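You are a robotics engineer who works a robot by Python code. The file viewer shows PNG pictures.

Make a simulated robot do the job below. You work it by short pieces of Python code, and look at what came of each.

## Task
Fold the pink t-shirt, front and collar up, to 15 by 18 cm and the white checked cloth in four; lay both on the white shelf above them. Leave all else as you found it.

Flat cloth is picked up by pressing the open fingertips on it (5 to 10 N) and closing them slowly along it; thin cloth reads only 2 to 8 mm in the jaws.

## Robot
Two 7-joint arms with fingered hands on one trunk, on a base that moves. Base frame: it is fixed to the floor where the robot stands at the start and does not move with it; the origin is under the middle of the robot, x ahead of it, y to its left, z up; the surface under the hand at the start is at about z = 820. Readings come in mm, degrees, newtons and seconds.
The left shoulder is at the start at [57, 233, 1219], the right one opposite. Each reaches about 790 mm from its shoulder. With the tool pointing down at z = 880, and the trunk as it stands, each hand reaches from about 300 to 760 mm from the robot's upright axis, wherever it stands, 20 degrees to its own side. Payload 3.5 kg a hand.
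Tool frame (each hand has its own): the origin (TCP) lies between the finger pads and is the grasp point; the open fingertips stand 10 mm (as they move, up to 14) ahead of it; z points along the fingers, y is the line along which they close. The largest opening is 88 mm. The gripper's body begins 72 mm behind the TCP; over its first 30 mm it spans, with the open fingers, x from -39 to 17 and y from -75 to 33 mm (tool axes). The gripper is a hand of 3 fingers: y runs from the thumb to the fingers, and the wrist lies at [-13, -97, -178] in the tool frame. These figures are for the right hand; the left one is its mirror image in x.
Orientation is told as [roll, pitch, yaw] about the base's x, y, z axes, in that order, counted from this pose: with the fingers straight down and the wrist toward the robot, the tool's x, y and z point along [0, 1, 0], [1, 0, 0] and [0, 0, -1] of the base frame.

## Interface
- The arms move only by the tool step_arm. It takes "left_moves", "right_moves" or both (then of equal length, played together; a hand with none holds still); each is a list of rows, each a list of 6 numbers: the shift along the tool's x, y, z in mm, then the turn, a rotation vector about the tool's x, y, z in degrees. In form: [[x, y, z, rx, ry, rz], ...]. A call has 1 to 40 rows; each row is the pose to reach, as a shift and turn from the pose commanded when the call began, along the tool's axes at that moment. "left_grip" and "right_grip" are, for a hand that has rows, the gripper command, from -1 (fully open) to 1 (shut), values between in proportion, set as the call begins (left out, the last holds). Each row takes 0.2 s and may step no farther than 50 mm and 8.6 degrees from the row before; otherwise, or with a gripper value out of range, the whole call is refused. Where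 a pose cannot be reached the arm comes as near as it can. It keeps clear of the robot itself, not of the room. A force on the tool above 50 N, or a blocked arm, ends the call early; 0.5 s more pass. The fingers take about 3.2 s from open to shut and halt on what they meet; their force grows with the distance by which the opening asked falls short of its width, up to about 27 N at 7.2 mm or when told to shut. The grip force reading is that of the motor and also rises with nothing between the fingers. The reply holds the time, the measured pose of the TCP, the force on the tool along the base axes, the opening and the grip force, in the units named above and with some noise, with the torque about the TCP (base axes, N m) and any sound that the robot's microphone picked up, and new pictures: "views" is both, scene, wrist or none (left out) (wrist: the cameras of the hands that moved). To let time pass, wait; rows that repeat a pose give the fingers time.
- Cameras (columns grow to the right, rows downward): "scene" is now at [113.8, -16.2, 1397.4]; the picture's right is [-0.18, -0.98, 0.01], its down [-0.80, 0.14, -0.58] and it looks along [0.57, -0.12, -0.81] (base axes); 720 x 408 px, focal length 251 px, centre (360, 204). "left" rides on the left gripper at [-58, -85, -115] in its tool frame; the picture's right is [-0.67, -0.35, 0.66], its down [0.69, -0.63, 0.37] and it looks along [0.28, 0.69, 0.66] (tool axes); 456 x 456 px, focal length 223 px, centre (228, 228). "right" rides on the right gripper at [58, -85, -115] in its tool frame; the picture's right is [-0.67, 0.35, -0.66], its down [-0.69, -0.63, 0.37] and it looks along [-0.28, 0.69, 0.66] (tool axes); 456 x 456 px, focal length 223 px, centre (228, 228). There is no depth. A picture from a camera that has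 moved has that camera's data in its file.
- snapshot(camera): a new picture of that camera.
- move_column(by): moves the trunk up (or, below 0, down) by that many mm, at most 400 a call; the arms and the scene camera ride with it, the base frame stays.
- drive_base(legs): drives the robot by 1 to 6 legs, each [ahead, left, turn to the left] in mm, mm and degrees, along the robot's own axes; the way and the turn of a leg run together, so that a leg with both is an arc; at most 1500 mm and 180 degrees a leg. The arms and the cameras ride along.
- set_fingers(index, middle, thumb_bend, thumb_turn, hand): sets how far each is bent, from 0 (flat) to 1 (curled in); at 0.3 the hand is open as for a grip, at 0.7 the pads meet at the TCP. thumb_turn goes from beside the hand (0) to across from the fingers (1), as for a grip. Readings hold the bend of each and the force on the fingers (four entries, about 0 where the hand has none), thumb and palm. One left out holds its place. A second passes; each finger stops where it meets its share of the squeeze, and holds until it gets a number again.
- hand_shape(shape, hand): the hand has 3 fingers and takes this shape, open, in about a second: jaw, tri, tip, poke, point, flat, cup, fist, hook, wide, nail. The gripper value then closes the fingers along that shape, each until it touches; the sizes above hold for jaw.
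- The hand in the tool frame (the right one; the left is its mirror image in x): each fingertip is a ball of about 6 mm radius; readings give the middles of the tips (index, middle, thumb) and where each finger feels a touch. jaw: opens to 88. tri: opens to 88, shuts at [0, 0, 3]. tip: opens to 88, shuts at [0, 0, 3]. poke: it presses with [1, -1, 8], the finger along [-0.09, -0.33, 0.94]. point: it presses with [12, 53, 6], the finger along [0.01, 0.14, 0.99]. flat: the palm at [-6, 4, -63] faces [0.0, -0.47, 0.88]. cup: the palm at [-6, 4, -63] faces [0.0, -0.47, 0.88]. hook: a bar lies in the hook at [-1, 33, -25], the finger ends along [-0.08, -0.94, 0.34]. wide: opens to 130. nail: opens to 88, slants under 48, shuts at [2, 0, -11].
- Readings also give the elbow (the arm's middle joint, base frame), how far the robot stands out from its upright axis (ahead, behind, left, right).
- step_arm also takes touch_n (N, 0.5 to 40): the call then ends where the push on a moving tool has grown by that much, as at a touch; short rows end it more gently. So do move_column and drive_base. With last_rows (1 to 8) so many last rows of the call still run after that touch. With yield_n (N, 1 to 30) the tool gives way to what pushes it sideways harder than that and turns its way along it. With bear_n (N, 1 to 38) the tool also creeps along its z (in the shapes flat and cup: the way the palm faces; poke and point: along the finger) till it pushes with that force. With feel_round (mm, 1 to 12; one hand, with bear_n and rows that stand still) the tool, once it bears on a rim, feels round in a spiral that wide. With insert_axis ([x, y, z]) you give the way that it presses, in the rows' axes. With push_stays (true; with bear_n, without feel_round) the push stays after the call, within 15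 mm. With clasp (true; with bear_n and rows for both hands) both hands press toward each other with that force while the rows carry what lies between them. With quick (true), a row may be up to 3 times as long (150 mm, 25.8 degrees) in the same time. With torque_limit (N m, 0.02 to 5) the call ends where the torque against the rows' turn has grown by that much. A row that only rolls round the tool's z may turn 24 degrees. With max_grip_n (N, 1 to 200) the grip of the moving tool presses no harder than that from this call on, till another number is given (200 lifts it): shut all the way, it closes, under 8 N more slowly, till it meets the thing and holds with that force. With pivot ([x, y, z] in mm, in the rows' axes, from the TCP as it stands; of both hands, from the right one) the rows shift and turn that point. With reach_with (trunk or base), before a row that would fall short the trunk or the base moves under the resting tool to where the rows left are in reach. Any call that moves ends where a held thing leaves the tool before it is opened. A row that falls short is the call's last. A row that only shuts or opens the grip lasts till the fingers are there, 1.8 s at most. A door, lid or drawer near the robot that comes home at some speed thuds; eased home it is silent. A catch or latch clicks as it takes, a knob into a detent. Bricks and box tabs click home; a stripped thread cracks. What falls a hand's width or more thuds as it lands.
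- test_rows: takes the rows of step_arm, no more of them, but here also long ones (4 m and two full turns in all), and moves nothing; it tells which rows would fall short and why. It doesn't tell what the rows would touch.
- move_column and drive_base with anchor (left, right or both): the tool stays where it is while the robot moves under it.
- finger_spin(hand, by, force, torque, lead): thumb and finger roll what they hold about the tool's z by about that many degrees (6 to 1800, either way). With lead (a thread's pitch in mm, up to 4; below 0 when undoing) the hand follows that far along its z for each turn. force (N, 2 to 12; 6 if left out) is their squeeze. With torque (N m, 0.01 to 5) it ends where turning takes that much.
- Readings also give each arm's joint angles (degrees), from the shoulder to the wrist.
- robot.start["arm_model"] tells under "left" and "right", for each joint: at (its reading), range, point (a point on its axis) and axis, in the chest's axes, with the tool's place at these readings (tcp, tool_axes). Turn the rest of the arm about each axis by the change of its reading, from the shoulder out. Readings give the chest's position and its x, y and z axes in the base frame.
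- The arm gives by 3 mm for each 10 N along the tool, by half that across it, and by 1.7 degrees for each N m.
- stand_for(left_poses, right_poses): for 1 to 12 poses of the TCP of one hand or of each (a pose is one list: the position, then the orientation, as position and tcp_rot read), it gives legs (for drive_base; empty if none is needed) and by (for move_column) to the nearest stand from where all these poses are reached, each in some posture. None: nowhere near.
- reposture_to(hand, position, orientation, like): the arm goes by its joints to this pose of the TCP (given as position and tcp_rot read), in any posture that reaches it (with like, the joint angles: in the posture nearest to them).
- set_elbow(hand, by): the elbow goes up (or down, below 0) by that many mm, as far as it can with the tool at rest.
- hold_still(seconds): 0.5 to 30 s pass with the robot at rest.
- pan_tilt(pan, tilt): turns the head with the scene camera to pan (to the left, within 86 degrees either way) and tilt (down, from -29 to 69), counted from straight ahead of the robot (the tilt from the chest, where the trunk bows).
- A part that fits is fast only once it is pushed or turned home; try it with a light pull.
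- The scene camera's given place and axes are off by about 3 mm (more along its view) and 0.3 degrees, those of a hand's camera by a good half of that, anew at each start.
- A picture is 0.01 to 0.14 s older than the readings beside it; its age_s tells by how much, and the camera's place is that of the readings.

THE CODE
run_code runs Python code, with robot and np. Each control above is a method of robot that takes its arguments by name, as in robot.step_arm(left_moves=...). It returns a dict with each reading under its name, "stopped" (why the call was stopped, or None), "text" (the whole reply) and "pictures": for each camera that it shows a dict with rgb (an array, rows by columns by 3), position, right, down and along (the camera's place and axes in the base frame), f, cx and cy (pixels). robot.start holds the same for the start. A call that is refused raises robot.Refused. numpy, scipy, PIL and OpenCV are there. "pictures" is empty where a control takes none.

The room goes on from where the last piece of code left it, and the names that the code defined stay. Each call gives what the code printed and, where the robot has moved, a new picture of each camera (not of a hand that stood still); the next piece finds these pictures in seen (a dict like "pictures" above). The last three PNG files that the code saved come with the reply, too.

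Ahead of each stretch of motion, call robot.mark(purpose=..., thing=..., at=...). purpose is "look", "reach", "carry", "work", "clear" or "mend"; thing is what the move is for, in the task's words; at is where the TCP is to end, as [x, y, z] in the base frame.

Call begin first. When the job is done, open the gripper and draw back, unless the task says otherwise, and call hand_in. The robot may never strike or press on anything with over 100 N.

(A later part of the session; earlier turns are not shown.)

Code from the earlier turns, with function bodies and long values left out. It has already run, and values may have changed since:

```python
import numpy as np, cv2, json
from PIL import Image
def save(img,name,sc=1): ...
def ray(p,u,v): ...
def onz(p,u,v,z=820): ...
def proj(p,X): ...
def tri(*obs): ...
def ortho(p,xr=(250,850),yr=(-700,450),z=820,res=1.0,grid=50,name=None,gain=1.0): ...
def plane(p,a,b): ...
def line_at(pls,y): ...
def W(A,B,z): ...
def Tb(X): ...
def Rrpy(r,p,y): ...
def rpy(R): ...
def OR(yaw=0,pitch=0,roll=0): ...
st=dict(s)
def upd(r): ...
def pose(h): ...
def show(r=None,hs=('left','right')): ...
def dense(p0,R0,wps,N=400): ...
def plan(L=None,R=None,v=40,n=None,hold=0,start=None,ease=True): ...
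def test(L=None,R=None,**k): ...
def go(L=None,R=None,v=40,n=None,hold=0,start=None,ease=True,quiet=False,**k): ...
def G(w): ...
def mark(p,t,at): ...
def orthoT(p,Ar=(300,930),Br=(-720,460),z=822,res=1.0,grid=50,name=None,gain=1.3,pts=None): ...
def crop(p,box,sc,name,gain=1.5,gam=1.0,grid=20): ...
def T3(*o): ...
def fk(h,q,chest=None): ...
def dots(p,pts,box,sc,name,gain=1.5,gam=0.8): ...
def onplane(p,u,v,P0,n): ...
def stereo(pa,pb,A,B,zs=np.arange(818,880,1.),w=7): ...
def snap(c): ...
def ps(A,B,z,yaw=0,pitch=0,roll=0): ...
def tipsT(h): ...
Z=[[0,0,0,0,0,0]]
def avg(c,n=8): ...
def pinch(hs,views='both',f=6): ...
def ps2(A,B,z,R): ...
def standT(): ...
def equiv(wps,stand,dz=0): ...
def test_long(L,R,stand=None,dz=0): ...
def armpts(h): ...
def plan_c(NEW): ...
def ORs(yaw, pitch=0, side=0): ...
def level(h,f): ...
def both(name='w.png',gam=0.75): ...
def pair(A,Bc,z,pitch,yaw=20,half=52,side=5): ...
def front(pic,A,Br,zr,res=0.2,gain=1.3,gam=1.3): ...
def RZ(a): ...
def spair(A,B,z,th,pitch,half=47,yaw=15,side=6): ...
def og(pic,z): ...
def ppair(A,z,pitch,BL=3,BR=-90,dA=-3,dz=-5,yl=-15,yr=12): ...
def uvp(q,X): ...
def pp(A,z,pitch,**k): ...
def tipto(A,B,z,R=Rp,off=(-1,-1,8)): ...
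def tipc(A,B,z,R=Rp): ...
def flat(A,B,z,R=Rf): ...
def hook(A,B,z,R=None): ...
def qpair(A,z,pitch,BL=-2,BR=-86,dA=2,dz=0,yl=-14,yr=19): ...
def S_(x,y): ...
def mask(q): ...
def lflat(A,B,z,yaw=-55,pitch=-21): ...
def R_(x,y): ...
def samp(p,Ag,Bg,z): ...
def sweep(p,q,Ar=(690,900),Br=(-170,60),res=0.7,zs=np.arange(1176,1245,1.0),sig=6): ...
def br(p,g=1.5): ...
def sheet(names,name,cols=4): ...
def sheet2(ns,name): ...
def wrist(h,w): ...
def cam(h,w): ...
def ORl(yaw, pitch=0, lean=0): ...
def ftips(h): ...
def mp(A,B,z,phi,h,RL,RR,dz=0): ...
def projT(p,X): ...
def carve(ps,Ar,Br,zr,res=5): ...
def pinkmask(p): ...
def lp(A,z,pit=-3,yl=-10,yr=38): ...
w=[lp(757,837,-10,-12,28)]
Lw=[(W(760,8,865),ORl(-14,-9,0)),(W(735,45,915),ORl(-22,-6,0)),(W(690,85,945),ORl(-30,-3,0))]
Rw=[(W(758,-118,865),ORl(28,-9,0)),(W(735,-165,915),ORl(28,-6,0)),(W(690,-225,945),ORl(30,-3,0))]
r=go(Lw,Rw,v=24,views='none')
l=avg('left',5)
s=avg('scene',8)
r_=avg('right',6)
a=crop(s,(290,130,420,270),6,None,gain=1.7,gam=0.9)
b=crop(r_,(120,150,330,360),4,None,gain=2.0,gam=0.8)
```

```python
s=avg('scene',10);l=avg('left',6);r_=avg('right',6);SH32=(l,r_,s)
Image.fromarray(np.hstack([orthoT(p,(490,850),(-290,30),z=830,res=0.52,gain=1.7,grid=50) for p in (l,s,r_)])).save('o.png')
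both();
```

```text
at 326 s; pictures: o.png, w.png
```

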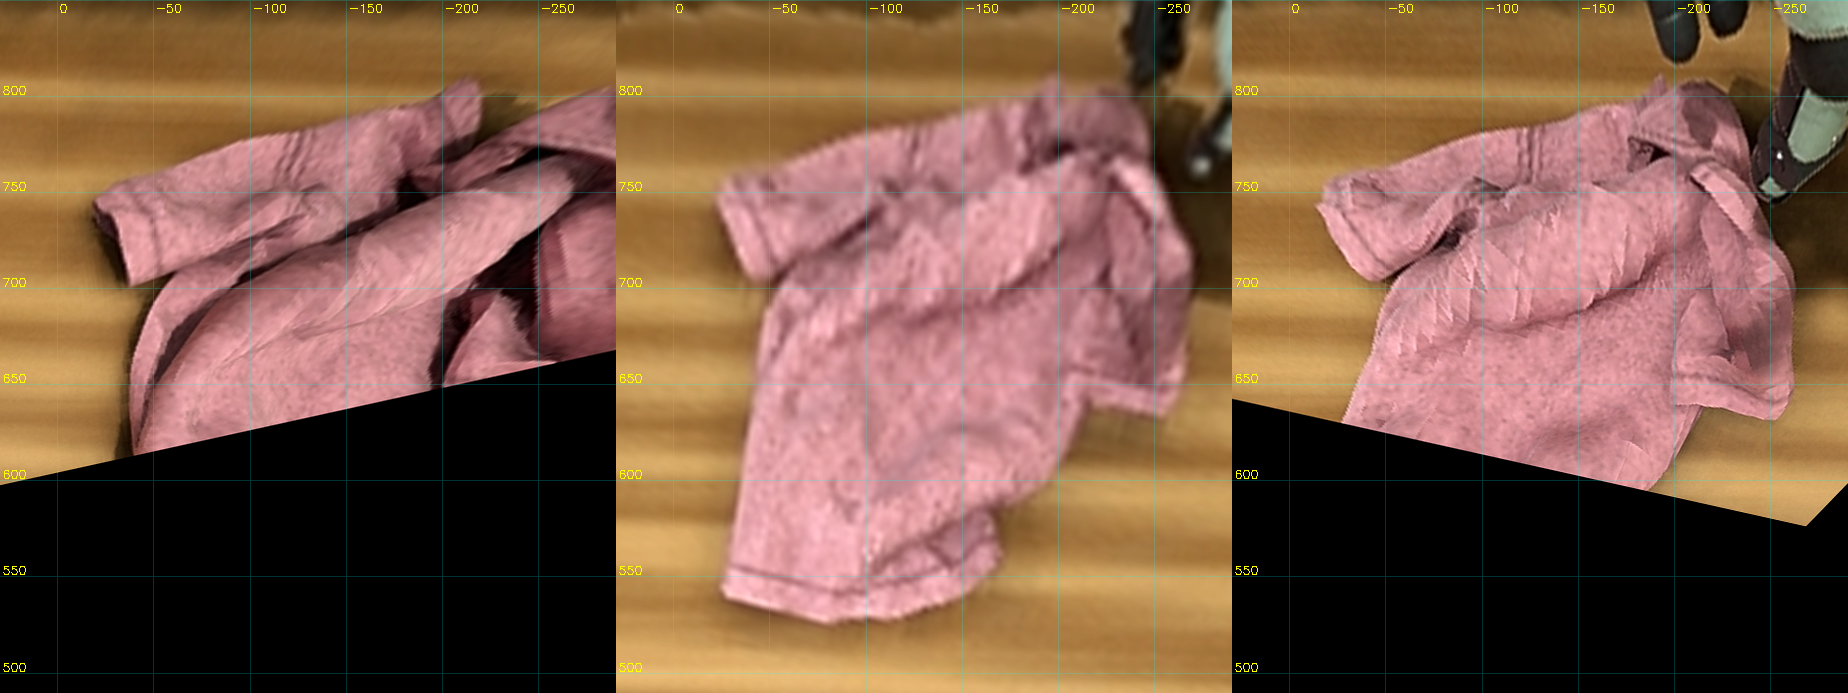

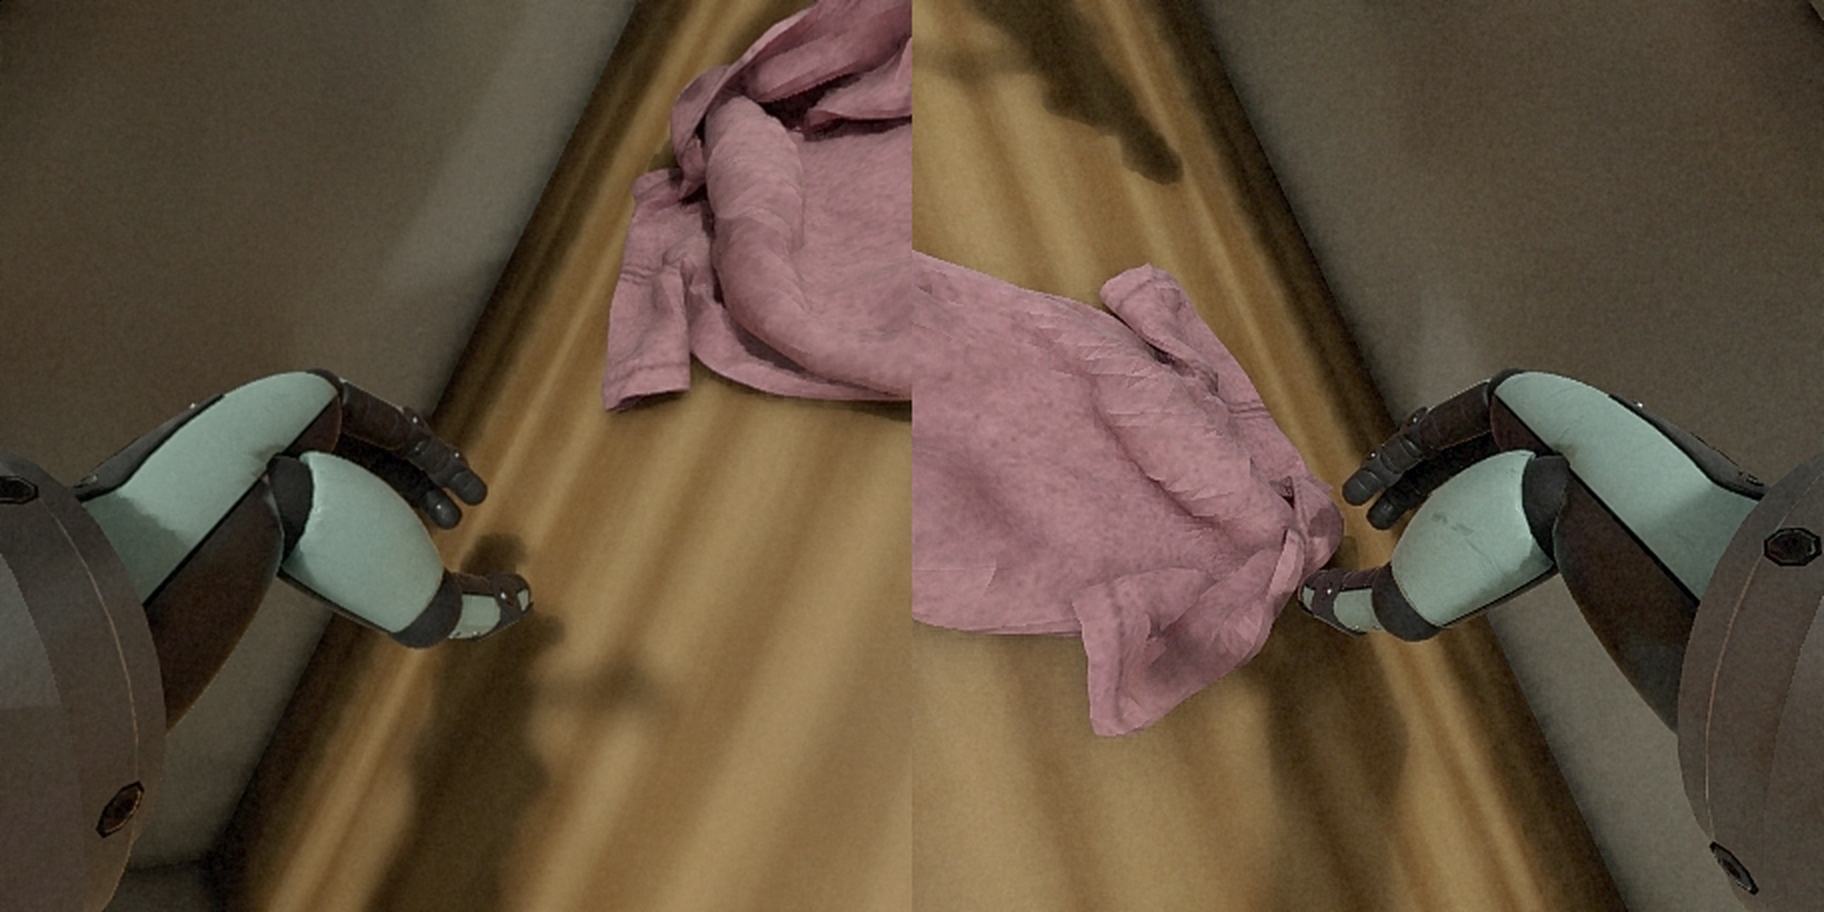

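```python
RLg=ORl(-52,-3,-11);RRg=ORl(6,-2,-3)
Lw=[(W(718,0,905),ORl(-45,-3,-8)),(W(732,-34,862),RLg)]
Rw=[(W(655,-243,910),ORl(14,-2,-2)),(W(642,-246,868),RRg)]
r=test(Lw+[(W(733,-35,832),RLg)],Rw+[(W(643,-246,832),RRg)],v=22)
if 'every row' in r['text']:
    mark('reach','pink t-shirt',W(733,-35,833))
    r=go(Lw,Rw,v=22,left_grip=G(34),right_grip=G(34),views='none')
    print(ftips('left'),ftips('right'))
    l=avg('left',4);r_=avg('right',4)
    a=orthoT(l,(680,800),(-100,20),z=828,res=0.2,gain=2,grid=20,pts=tipsT('left'))
    b=orthoT(r_,(590,710),(-300,-180),z=828,res=0.2,gain=1.8,grid=20,pts=tipsT('right'))
    Image.fromarray(np.hstack([a,b])).save('o.png')
```

```text
every row is in reach
left fingertips at the last pose, as now bent (base frame): [[731.0, -140.0, 830.0], [743.0, -133.0, 832.0], [713.0, -101.0, 829.0]]
right fingertips at the last pose, as now bent (base frame): [[631.0, -314.0, 830.0], [631.0, -329.0, 829.0], [589.0, -318.0, 828.0]]
t 327.9 stopped: None
left T [732.  -34.9 862.4] rpy [ 10.7  -3.  -51.8] F [-0.2, 0.7, 0.1] w 33.8 gf 0.0 ff [0.0, 0.0, 0.0, 0.1, 0.0, 0.1] elb [ 486.4  172.1 1233. ] q [  86.   22. -125.   59.   60.   -7.   53.]
right T [ 641.4 -246.1  868.3] rpy [ 3.2 -2.1  6.1] F [-0.7, -0.2, -1.2] w 32.2 gf 0.0 ff [0.0, 0.1, 0.0, 0.1, 0.0, 0.0] elb [ 355.9 -474.2 1150. ] q [ 54.  48. -75.  92.  44. -53.  82.]
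[[743.0, -56.4, 858.8], [753.5, -47.1, 861.7], [718.3, -16.5, 859.3]] [[661.8, -238.4, 865.8], [665.0, -253.4, 865.5], [618.1, -249.2, 864.3]]
at 328 s; pictures: scene, right, left, o.png
```

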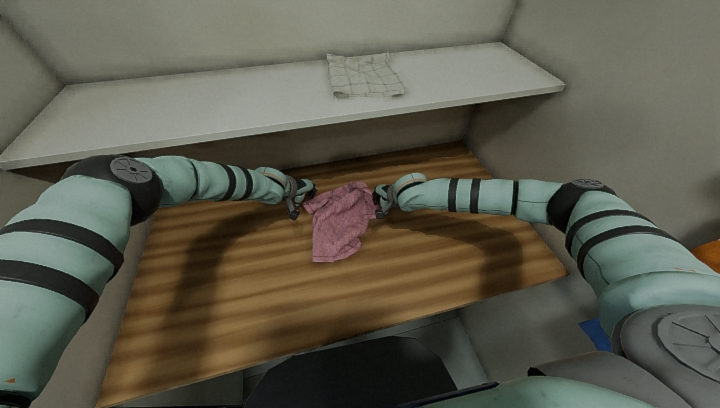

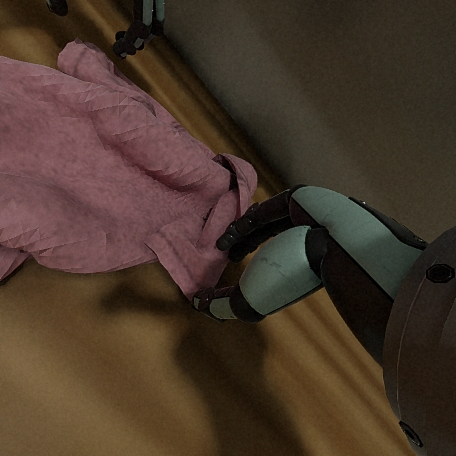

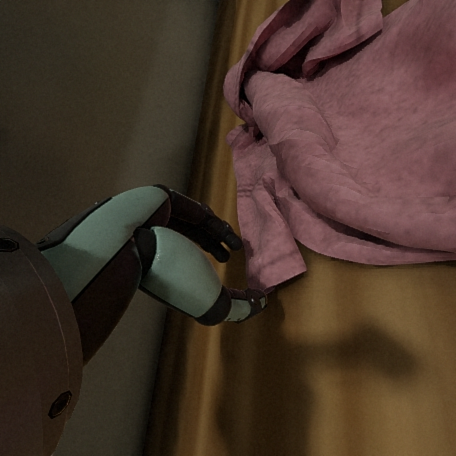

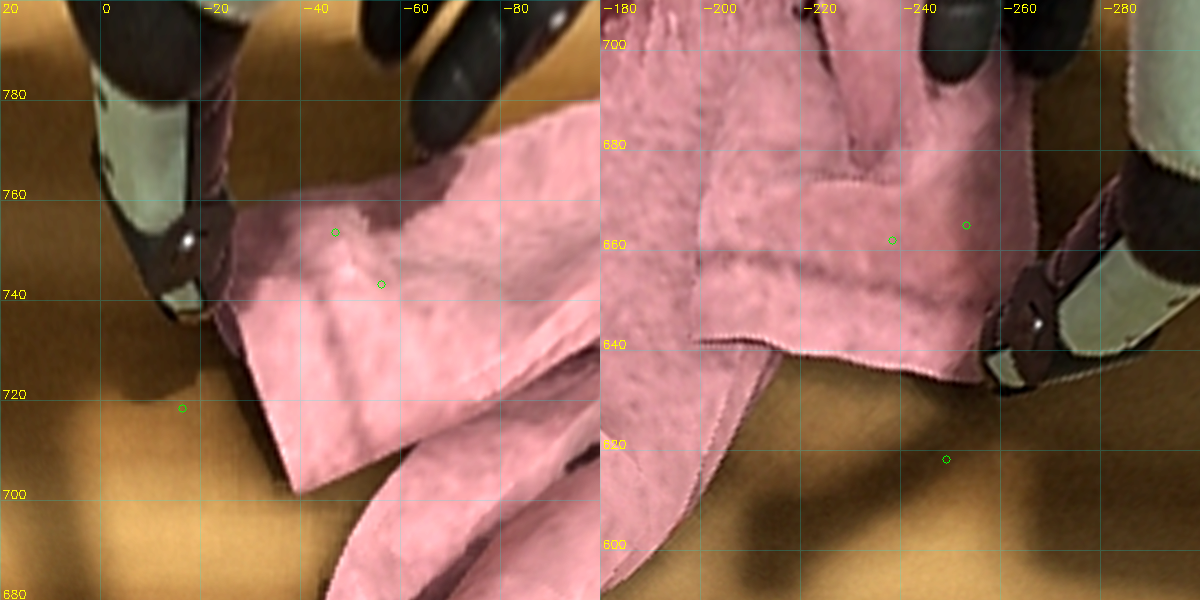

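```python
r=go([(W(730,-37,845),RLg),(W(729,-37,834),RLg)],[(W(645,-246,846),RRg),(W(646,-246,834),RRg)],v=13,views='none')
print(ftips('left'),ftips('right'))
mark('work','pink t-shirt',W(729,-37,832))
r=upd(robot.step_arm(left_moves=Z*2,right_moves=Z*2,bear_n=6,views='none'));show(r)
print(ftips('left'),ftips('right'))
r=upd(robot.step_arm(left_moves=Z*2,right_moves=Z*2,bear_n=6,left_grip=1,right_grip=1,max_grip_n=16,views='none'));show(r)
for h in('left','right'): print(h,st[h+'_fingertips'],ftips(h))
l,r_=both()
```

```text
t 329.4 stopped: None
left T [729.6 -37.1 833.9] rpy [ 11.4  -3.  -52.3] F [-0.4, 1.4, 1.7] w 33.8 gf 0.2 ff [0.0, 0.0, 0.0, 0.1, 0.0, 0.1] elb [ 480.2  165.3 1205. ] q [  82.   19. -124.   54.   58.   -6.   52.]
right T [ 646.3 -246.3  834. ] rpy [ 2.7 -1.8  5.7] F [-0.6, -1.2, -0.8] w 32.2 gf 0.2 ff [0.0, 0.1, 0.0, 0.0, 0.0, 0.0] elb [ 359.1 -458.8 1134. ] q [ 53.  44. -77.  85.  40. -49.  82.]
[[740.5, -58.6, 830.2], [751.0, -49.4, 833.3], [716.2, -18.6, 830.8]] [[666.7, -238.8, 831.3], [669.8, -253.8, 831.1], [622.9, -249.3, 830.1]]
t 330.3 stopped: None
left T [728.9 -36.5 832.4] rpy [ 11.4  -3.1 -52.3] F [0.3, 1.5, 2.0] w 33.8 gf 0.1 ff [0.1, 0.1, 0.0, 0.1, 0.0, 0.0] elb [ 480.3  164.3 1203. ] q [  82.   19. -124.   53.   58.   -6.   51.]
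right T [ 646.5 -246.2  831.4] rpy [ 2.7 -2.1  5.7] F [-1.0, -1.0, 4.1] w 33.4 gf 0.0 ff [0.0, 0.0, 0.0, 0.0, 0.1, 0.0] elb [ 358.  -457.9 1131. ] q [ 53.  43. -77.  84.  40. -49.  82.]
[[739.9, -58.0, 828.8], [750.4, -48.8, 831.9], [715.5, -17.9, 829.3]] [[666.9, -238.7, 828.8], [670.0, -253.7, 828.7], [623.1, -249.2, 827.4]]
t 332.9 stopped: None
left T [729.  -36.9 832.1] rpy [ 11.4  -3.1 -52.2] F [1.2, -0.1, 5.8] w 0.0 gf 16.3 ff [0.1, 0.0, 0.0, 0.1, 0.1, 0.1] elb [ 479.4  163.2 1202. ] q [  82.   19. -124.   53.   58.   -6.   51.]
right T [ 646.5 -246.2  831.9] rpy [ 2.8 -2.   5.7] F [-0.1, -0.5, 6.3] w 0.0 gf 16.6 ff [0.1, 0.1, 0.0, 0.2, 0.0, 0.0] elb [ 359.  -457.8 1132. ] q [ 53.  43. -77.  84.  40. -49.  82.]
left [[-4.7, 2.2, 4.1], [7.7, 0.0, 3.7], [0.0, -9.3, 3.1]] [[727.5, -41.1, 827.3], [735.6, -31.9, 830.0], [723.9, -29.3, 828.6]]
right [[7.5, 3.2, 4.2], [-10.1, 4.2, 3.3], [0.0, -7.9, 3.7]] [[649.0, -238.2, 828.2], [651.8, -255.7, 828.3], [638.7, -246.8, 827.9]]
at 333 s; pictures: scene, right, left, w.png
```

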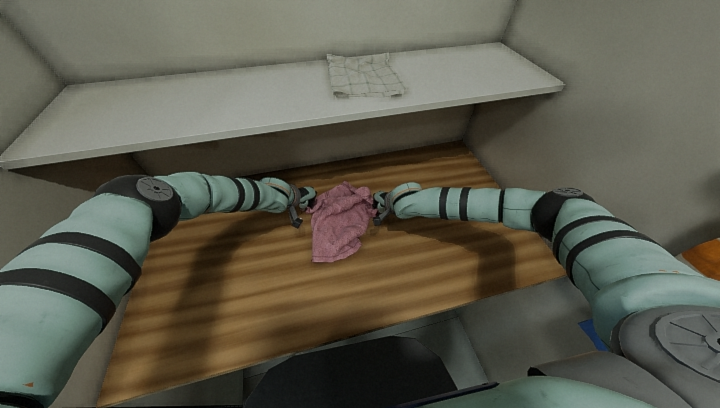

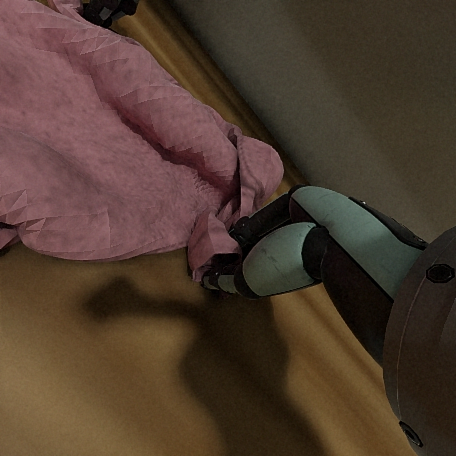

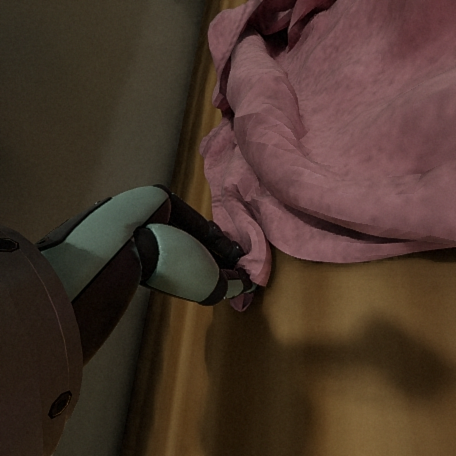

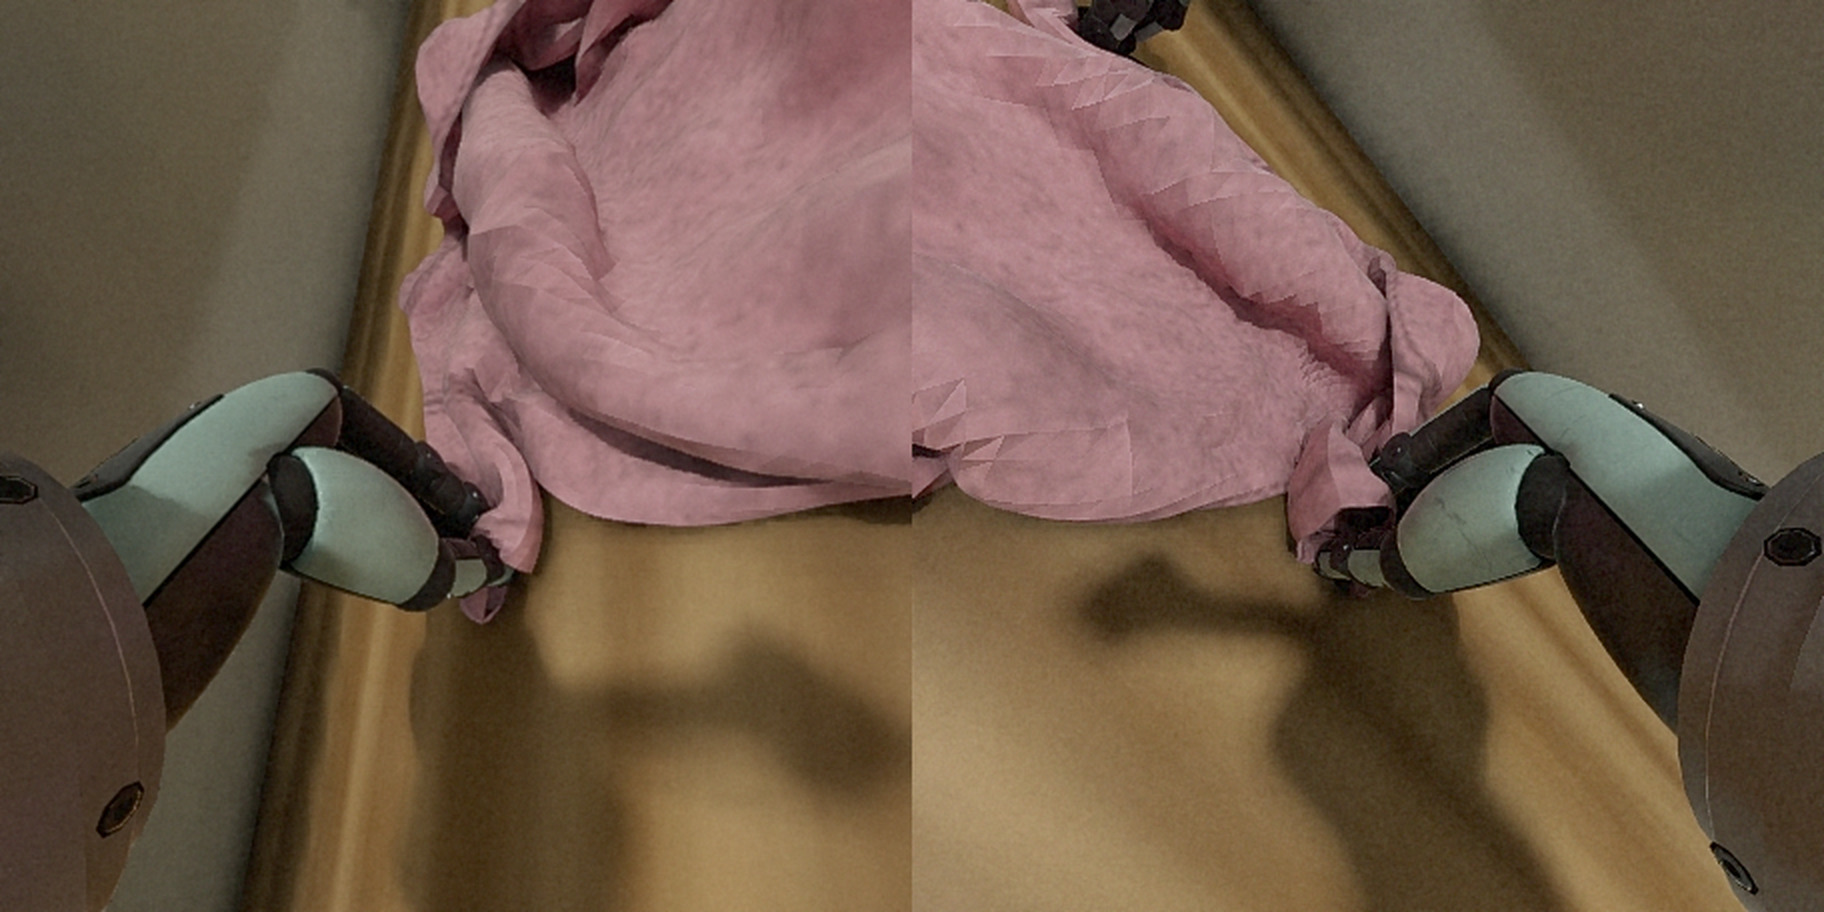

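```python
Lw=[(W(715,-15,895),ORl(-48,-3,-8)),(W(655,22,975),ORl(-36,-3,-4)),(W(580,35,1075),ORl(-26,-3,0)),(W(512,35,1178),ORl(-22,-3,0))]
Rw=[(W(660,-272,895),ORl(14,-2,0)),(W(648,-298,975),ORl(24,-3,0)),(W(580,-303,1075),ORl(28,-3,0)),(W(512,-305,1178),ORl(30,-3,0))]
r=test(Lw,Rw,v=24)
if 'every row' in r['text']:
    mark('work','pink t-shirt',W(512,35,1178))
    r=go(Lw[:2],Rw[:2],v=22,views='none')
    for h in('left','right'): print(h,st[h+'_fingertips'])
    s=snap('scene');crop(s,(220,130,460,300),4,'c.png',gain=1.6);
    if not r['stopped'] and Tb(st['left_elbow'])[1]<350:
        r=go(Lw[2:],Rw[2:],v=24,views='none')
        s=avg('scene',6);l,r_=both()
        Image.fromarray(front(s,512,(-380,110),(800,1230),0.55,1.4,0.9)).save('f.png')
```

```text
every row is in reach
left fingertips at the last pose, as now bent (base frame): [[514.0, -30.0, 1172.0], [518.0, -17.0, 1172.0], [505.0, -19.0, 1172.0]]
right fingertips at the last pose, as now bent (base frame): [[473.0, -354.0, 1171.0], [481.0, -370.0, 1172.0], [466.0, -366.0, 1171.0]]
t 336.3 stopped: None
left T [656.2  22.2 972.6] rpy [  3.8  -2.8 -36.2] F [1.5, -1.4, -0.6] w 0.0 gf 15.7 ff [0.0, 0.0, 0.1, 0.1, 0.1, 0.1] elb [ 463.1  304.2 1302. ] q [  90.   52. -106.  102.   54.  -39.   79.]
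right T [ 648.1 -298.   971.6] rpy [ 0.1 -2.9 24. ] F [0.2, 0.0, -1.2] w 0.0 gf 16.3 ff [0.1, 0.1, 0.0, 0.0, 0.1, 0.0] elb [ 344.9 -518.8 1254. ] q [ 70.  65. -84.  99.  70. -38.  47.]
left [[-6.0, 1.9, 2.5], [7.7, 0.0, 3.7], [-1.2, -9.6, 2.6]]
right [[7.3, 3.4, 2.7], [-10.1, 4.2, 3.3], [-0.8, -6.8, 3.7]]
t 339.4 stopped: None
left T [ 511.    34.2 1177.3] rpy [  0.1  -3.2 -22. ] F [1.1, 0.3, -0.5] w 0.0 gf 16.3 ff [0.0, 0.1, 0.0, 0.2, 0.0, 0.0] elb [ 376.5  356.6 1440. ] q [ 120.   72. -100.  140.   88.  -69.  104.]
right T [ 511.8 -305.  1177.3] rpy [-0.1 -3.  30. ] F [0.0, -0.8, -1.5] w 0.0 gf 15.9 ff [0.0, 0.1, 0.1, 0.1, 0.0, 0.0] elb [ 217.7 -567.7 1367. ] q [ 89.  96. -75. 132. 105. -56.  42.]
at 339 s; pictures: scene, right, left, c.png, w.png, f.png
```

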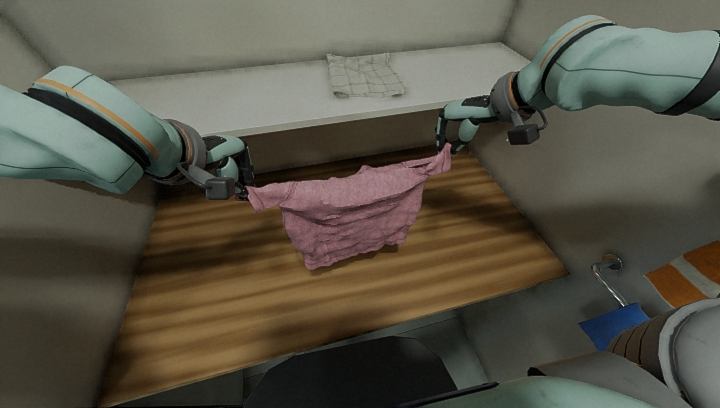

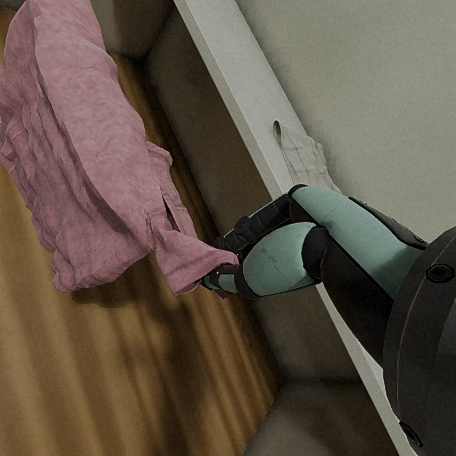

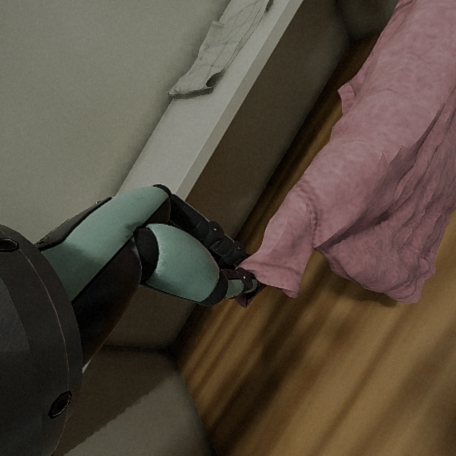

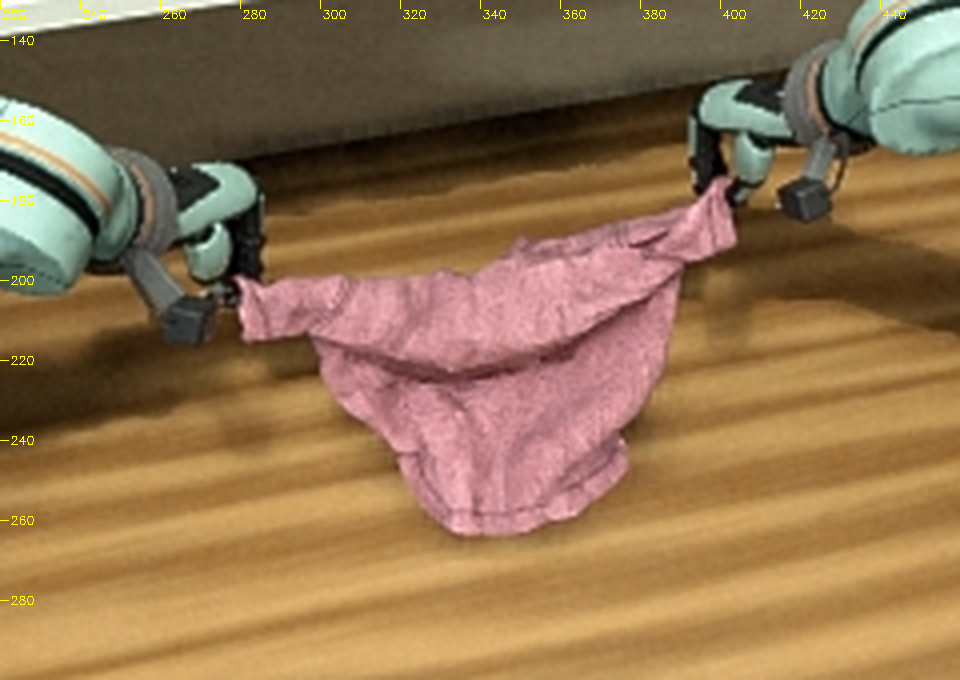

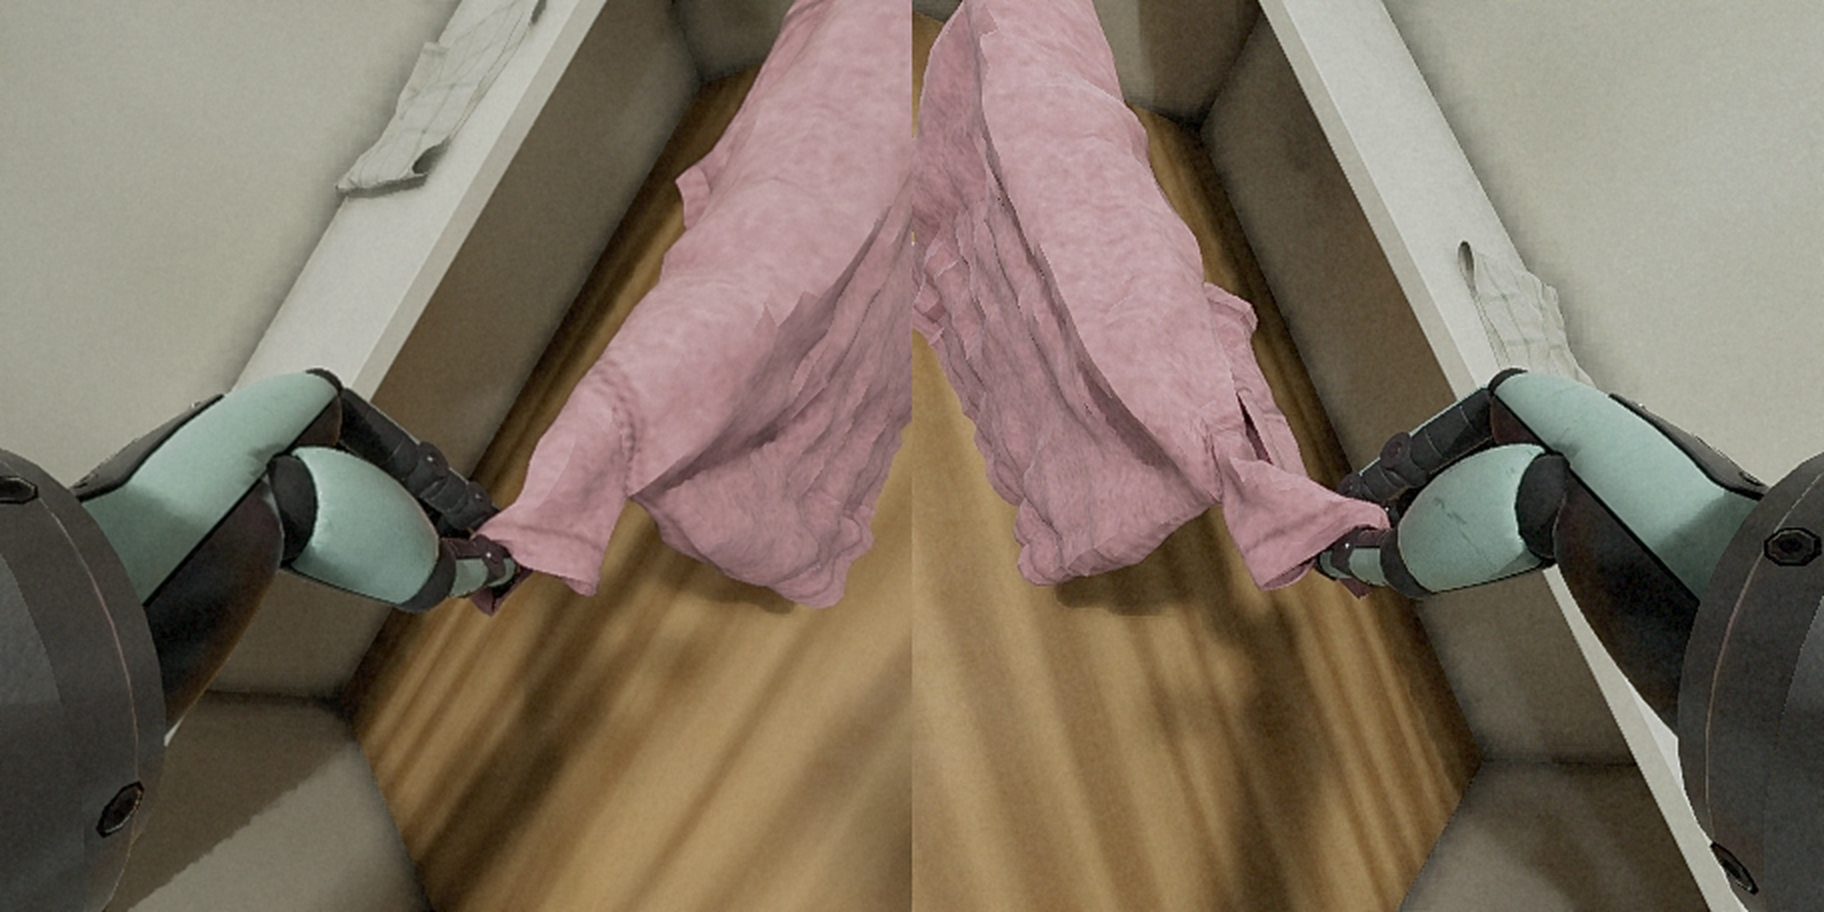

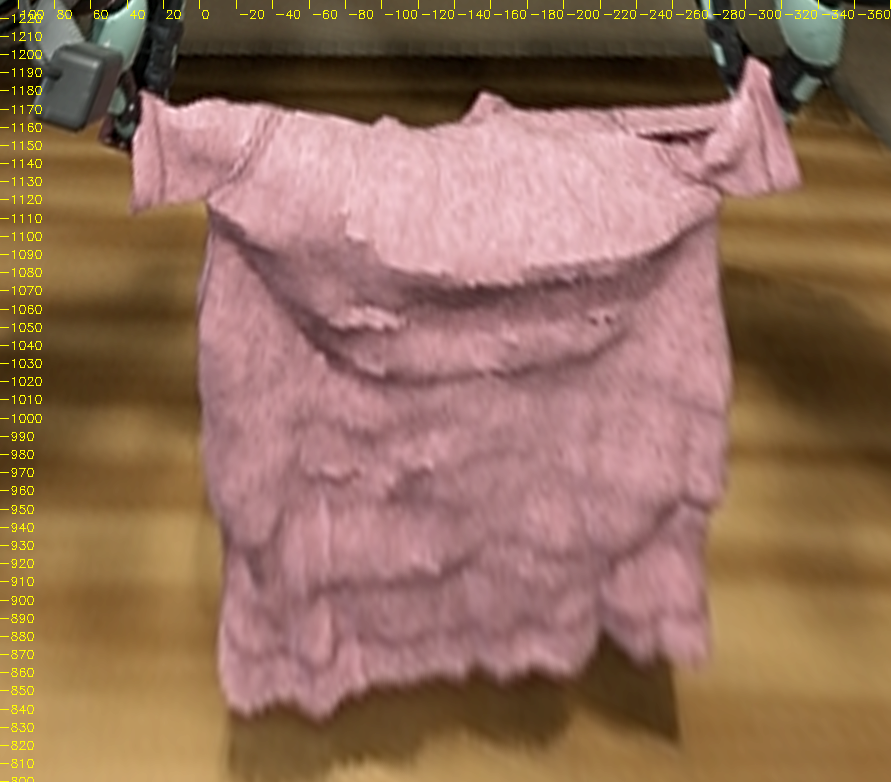

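```python
s=avg('scene',8);l=avg('left',6);r_=avg('right',6);SH33=(l,r_,s)
crop(s,(230,130,470,280),6,'c.png',gain=1.6)
a=crop(l,(230,0,456,330),3,None,gain=1.6);b=crop(r_,(0,0,250,330),3,None,gain=1.6)
Image.fromarray(np.hstack([a,b])).save('l.png')
```

```text
at 341 s; pictures: c.png, l.png
```

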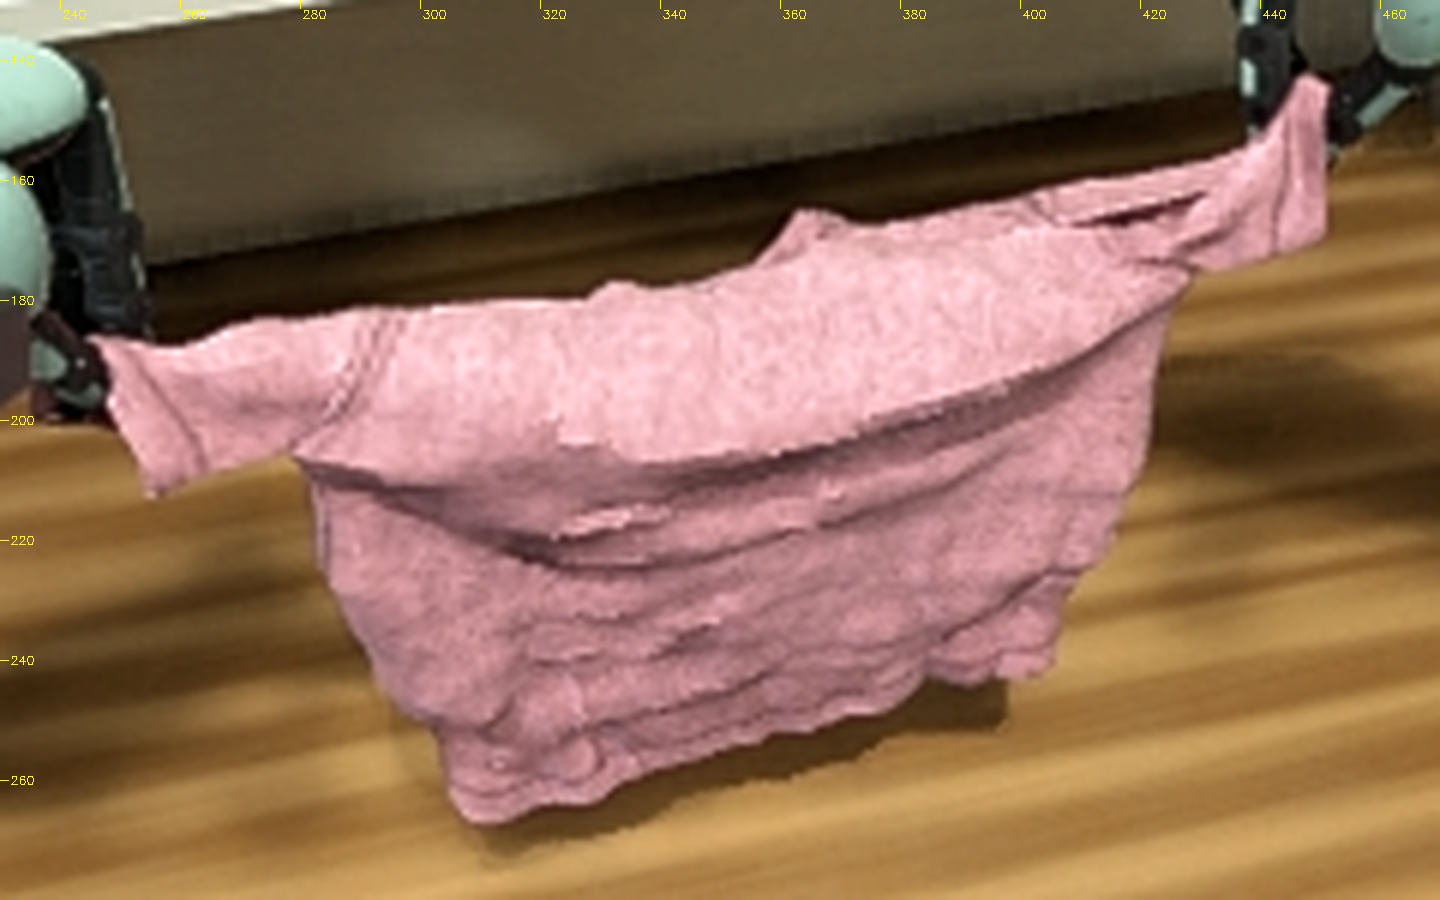

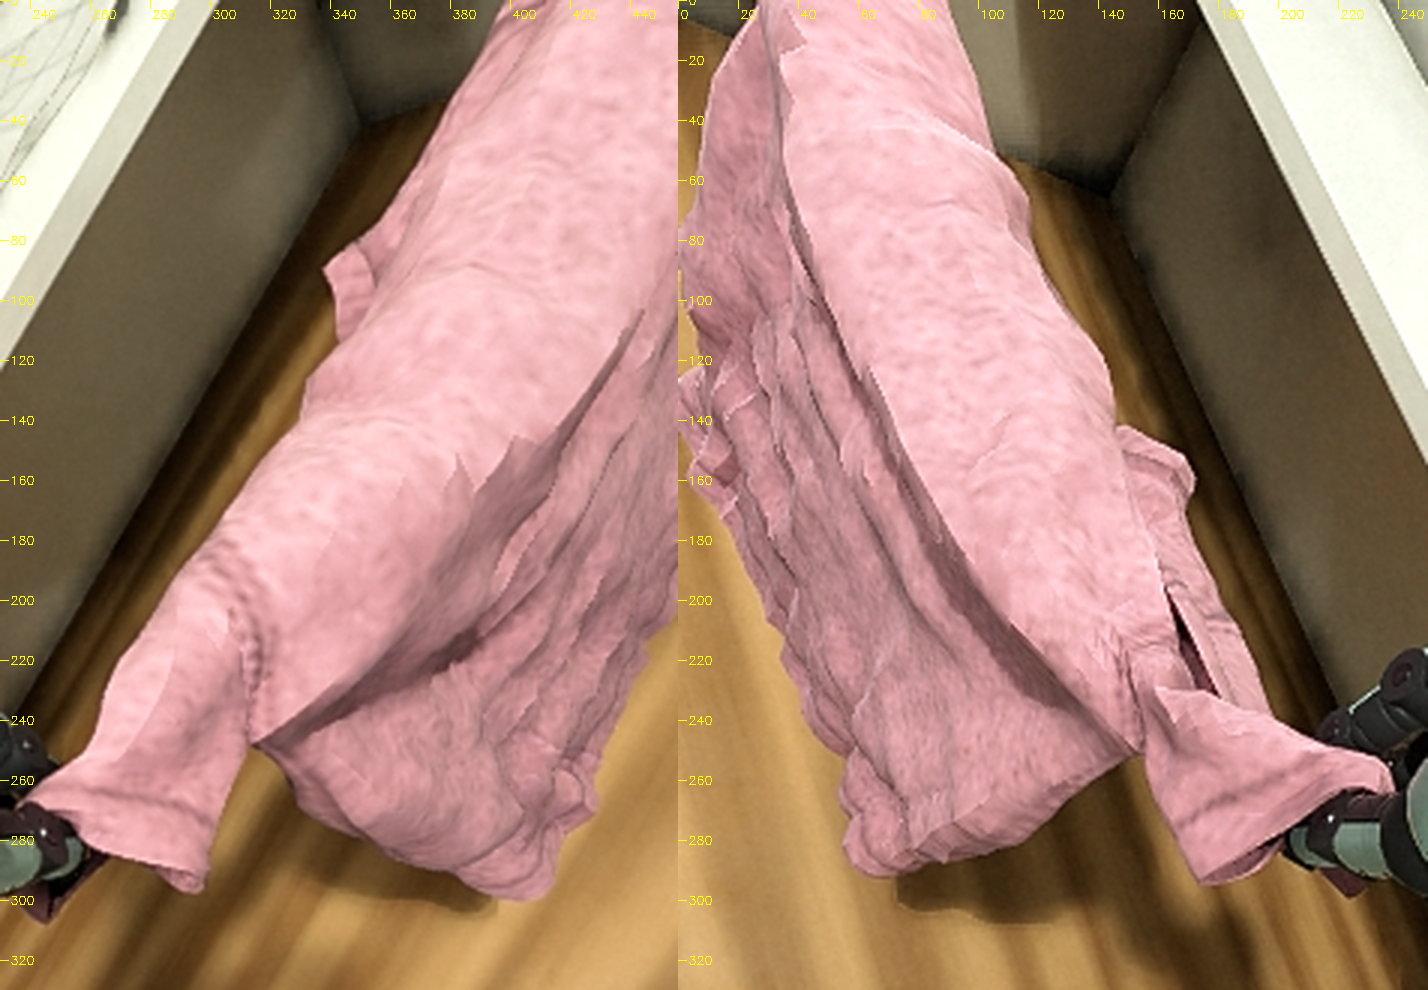

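```python
print('R collar tip',T3((l,338,88),(s,363,165)), T3((r_,146,142),(s,363,165)))
print('L collar?',T3((l,332,127),(s,332,177)))
print('L armpit',T3((l,314,248),(s,279,206)))
print('R armpit',T3((r_,154,252),(s,429,175)))
print('L hem',T3((l,410,298),(s,308,266)))
print('R hem',T3((r_,63,291),(s,405,242)))
print('L cuff low',T3((l,297,297),(s,255,213)),'R cuff low',T3((r_,174,295),(s,451,169)))
print('L shoulder seam',T3((l,300,182),(s,294,182)),'R',T3((r_,174,192),(s,402,163)))
```

```text
R collar tip (array([ 569.2, -171.8, 1125.1]), [0.9, 0.9]) (array([ 544.3, -167. , 1139.1]), [8.1, 8.1])
L collar? (array([ 528.5, -103.7, 1148.5]), [0.8, 0.8])
L armpit (array([ 494. ,   -7.2, 1138.5]), [1.1, 1.1])
R armpit (array([ 494.5, -275. , 1144.5]), [0.7, 0.7])
L hem (array([466.5, -24. , 959. ]), [0.1, 0.1])
R hem (array([ 479.5, -253.1,  942.9]), [1.6, 1.6])
L cuff low (array([ 480. ,   27.9, 1149.6]), [1.0, 1.0]) R cuff low (array([ 484.9, -308.2, 1161.1]), [0.3, 0.3])
L shoulder seam (array([ 508.3,  -40.2, 1172.1]), [1.3, 1.3]) R (array([ 526.7, -233.6, 1154.5]), [0.5, 0.5])
at 341 s; pictures: none, as the robot has not moved
```

```python
def wp2(A,z,yl=-24,yr=30,c=-135,h=170,pit=-3): return (W(A,c+h,z),ORl(yl,pit,0)),(W(A,c-h,z),ORl(yr,pit,0))
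w=[wp2(496,1110,-20,24),wp2(492,1052,-20,22),wp2(560,998,-24,26),wp2(640,935,-32,34,-132),wp2(698,888,-38,40,-130),wp2(722,866,-42,44,-130,169,-5)]
r=test([x[0] for x in w]+[wp2(720,836,-42,44,-130,169,-5)[0]],[x[1] for x in w]+[wp2(720,836,-42,44,-130,169,-5)[1]],v=20)
if 'every row' in r['text']:
    mark('work','pink t-shirt',W(722,39,866))
    r=go([x[0] for x in w],[x[1] for x in w],v=20,views='none')
    s=avg('scene',8);l,r_=both()
    orthoT(s,(380,860),(-350,90),z=828,res=0.55,gain=1.6,grid=50,name='o.png');
```

```text
every row is in reach
left fingertips at the last pose, as now bent (base frame): [[717.0, -49.0, 833.0], [726.0, -38.0, 832.0], [713.0, -36.0, 832.0]]
right fingertips at the last pose, as now bent (base frame): [[679.0, -371.0, 834.0], [690.0, -385.0, 834.0], [676.0, -383.0, 832.0]]
t 346.8 stopped: None
left T [721.4  40.5 866.1] rpy [ -0.   -5.  -41.7] F [0.5, -0.3, 1.2] w 0.0 gf 15.6 ff [0.0, 0.0, 0.1, 0.0, 0.0, 0.0] elb [ 480.2  243.8 1243. ] q [  84.   36. -123.   68.   15.   -2.   99.]
right T [ 721.6 -299.2  867.2] rpy [ 0. -5. 44.] F [-0.1, 0.1, -1.2] w 0.0 gf 16.5 ff [0.1, 0.0, 0.0, 0.0, 0.0, 0.1] elb [ 387.3 -432.4 1154. ] q [ 59.  39. -71.  49. 124. -39. -41.]
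at 347 s; pictures: scene, right, left, w.png, o.png
```

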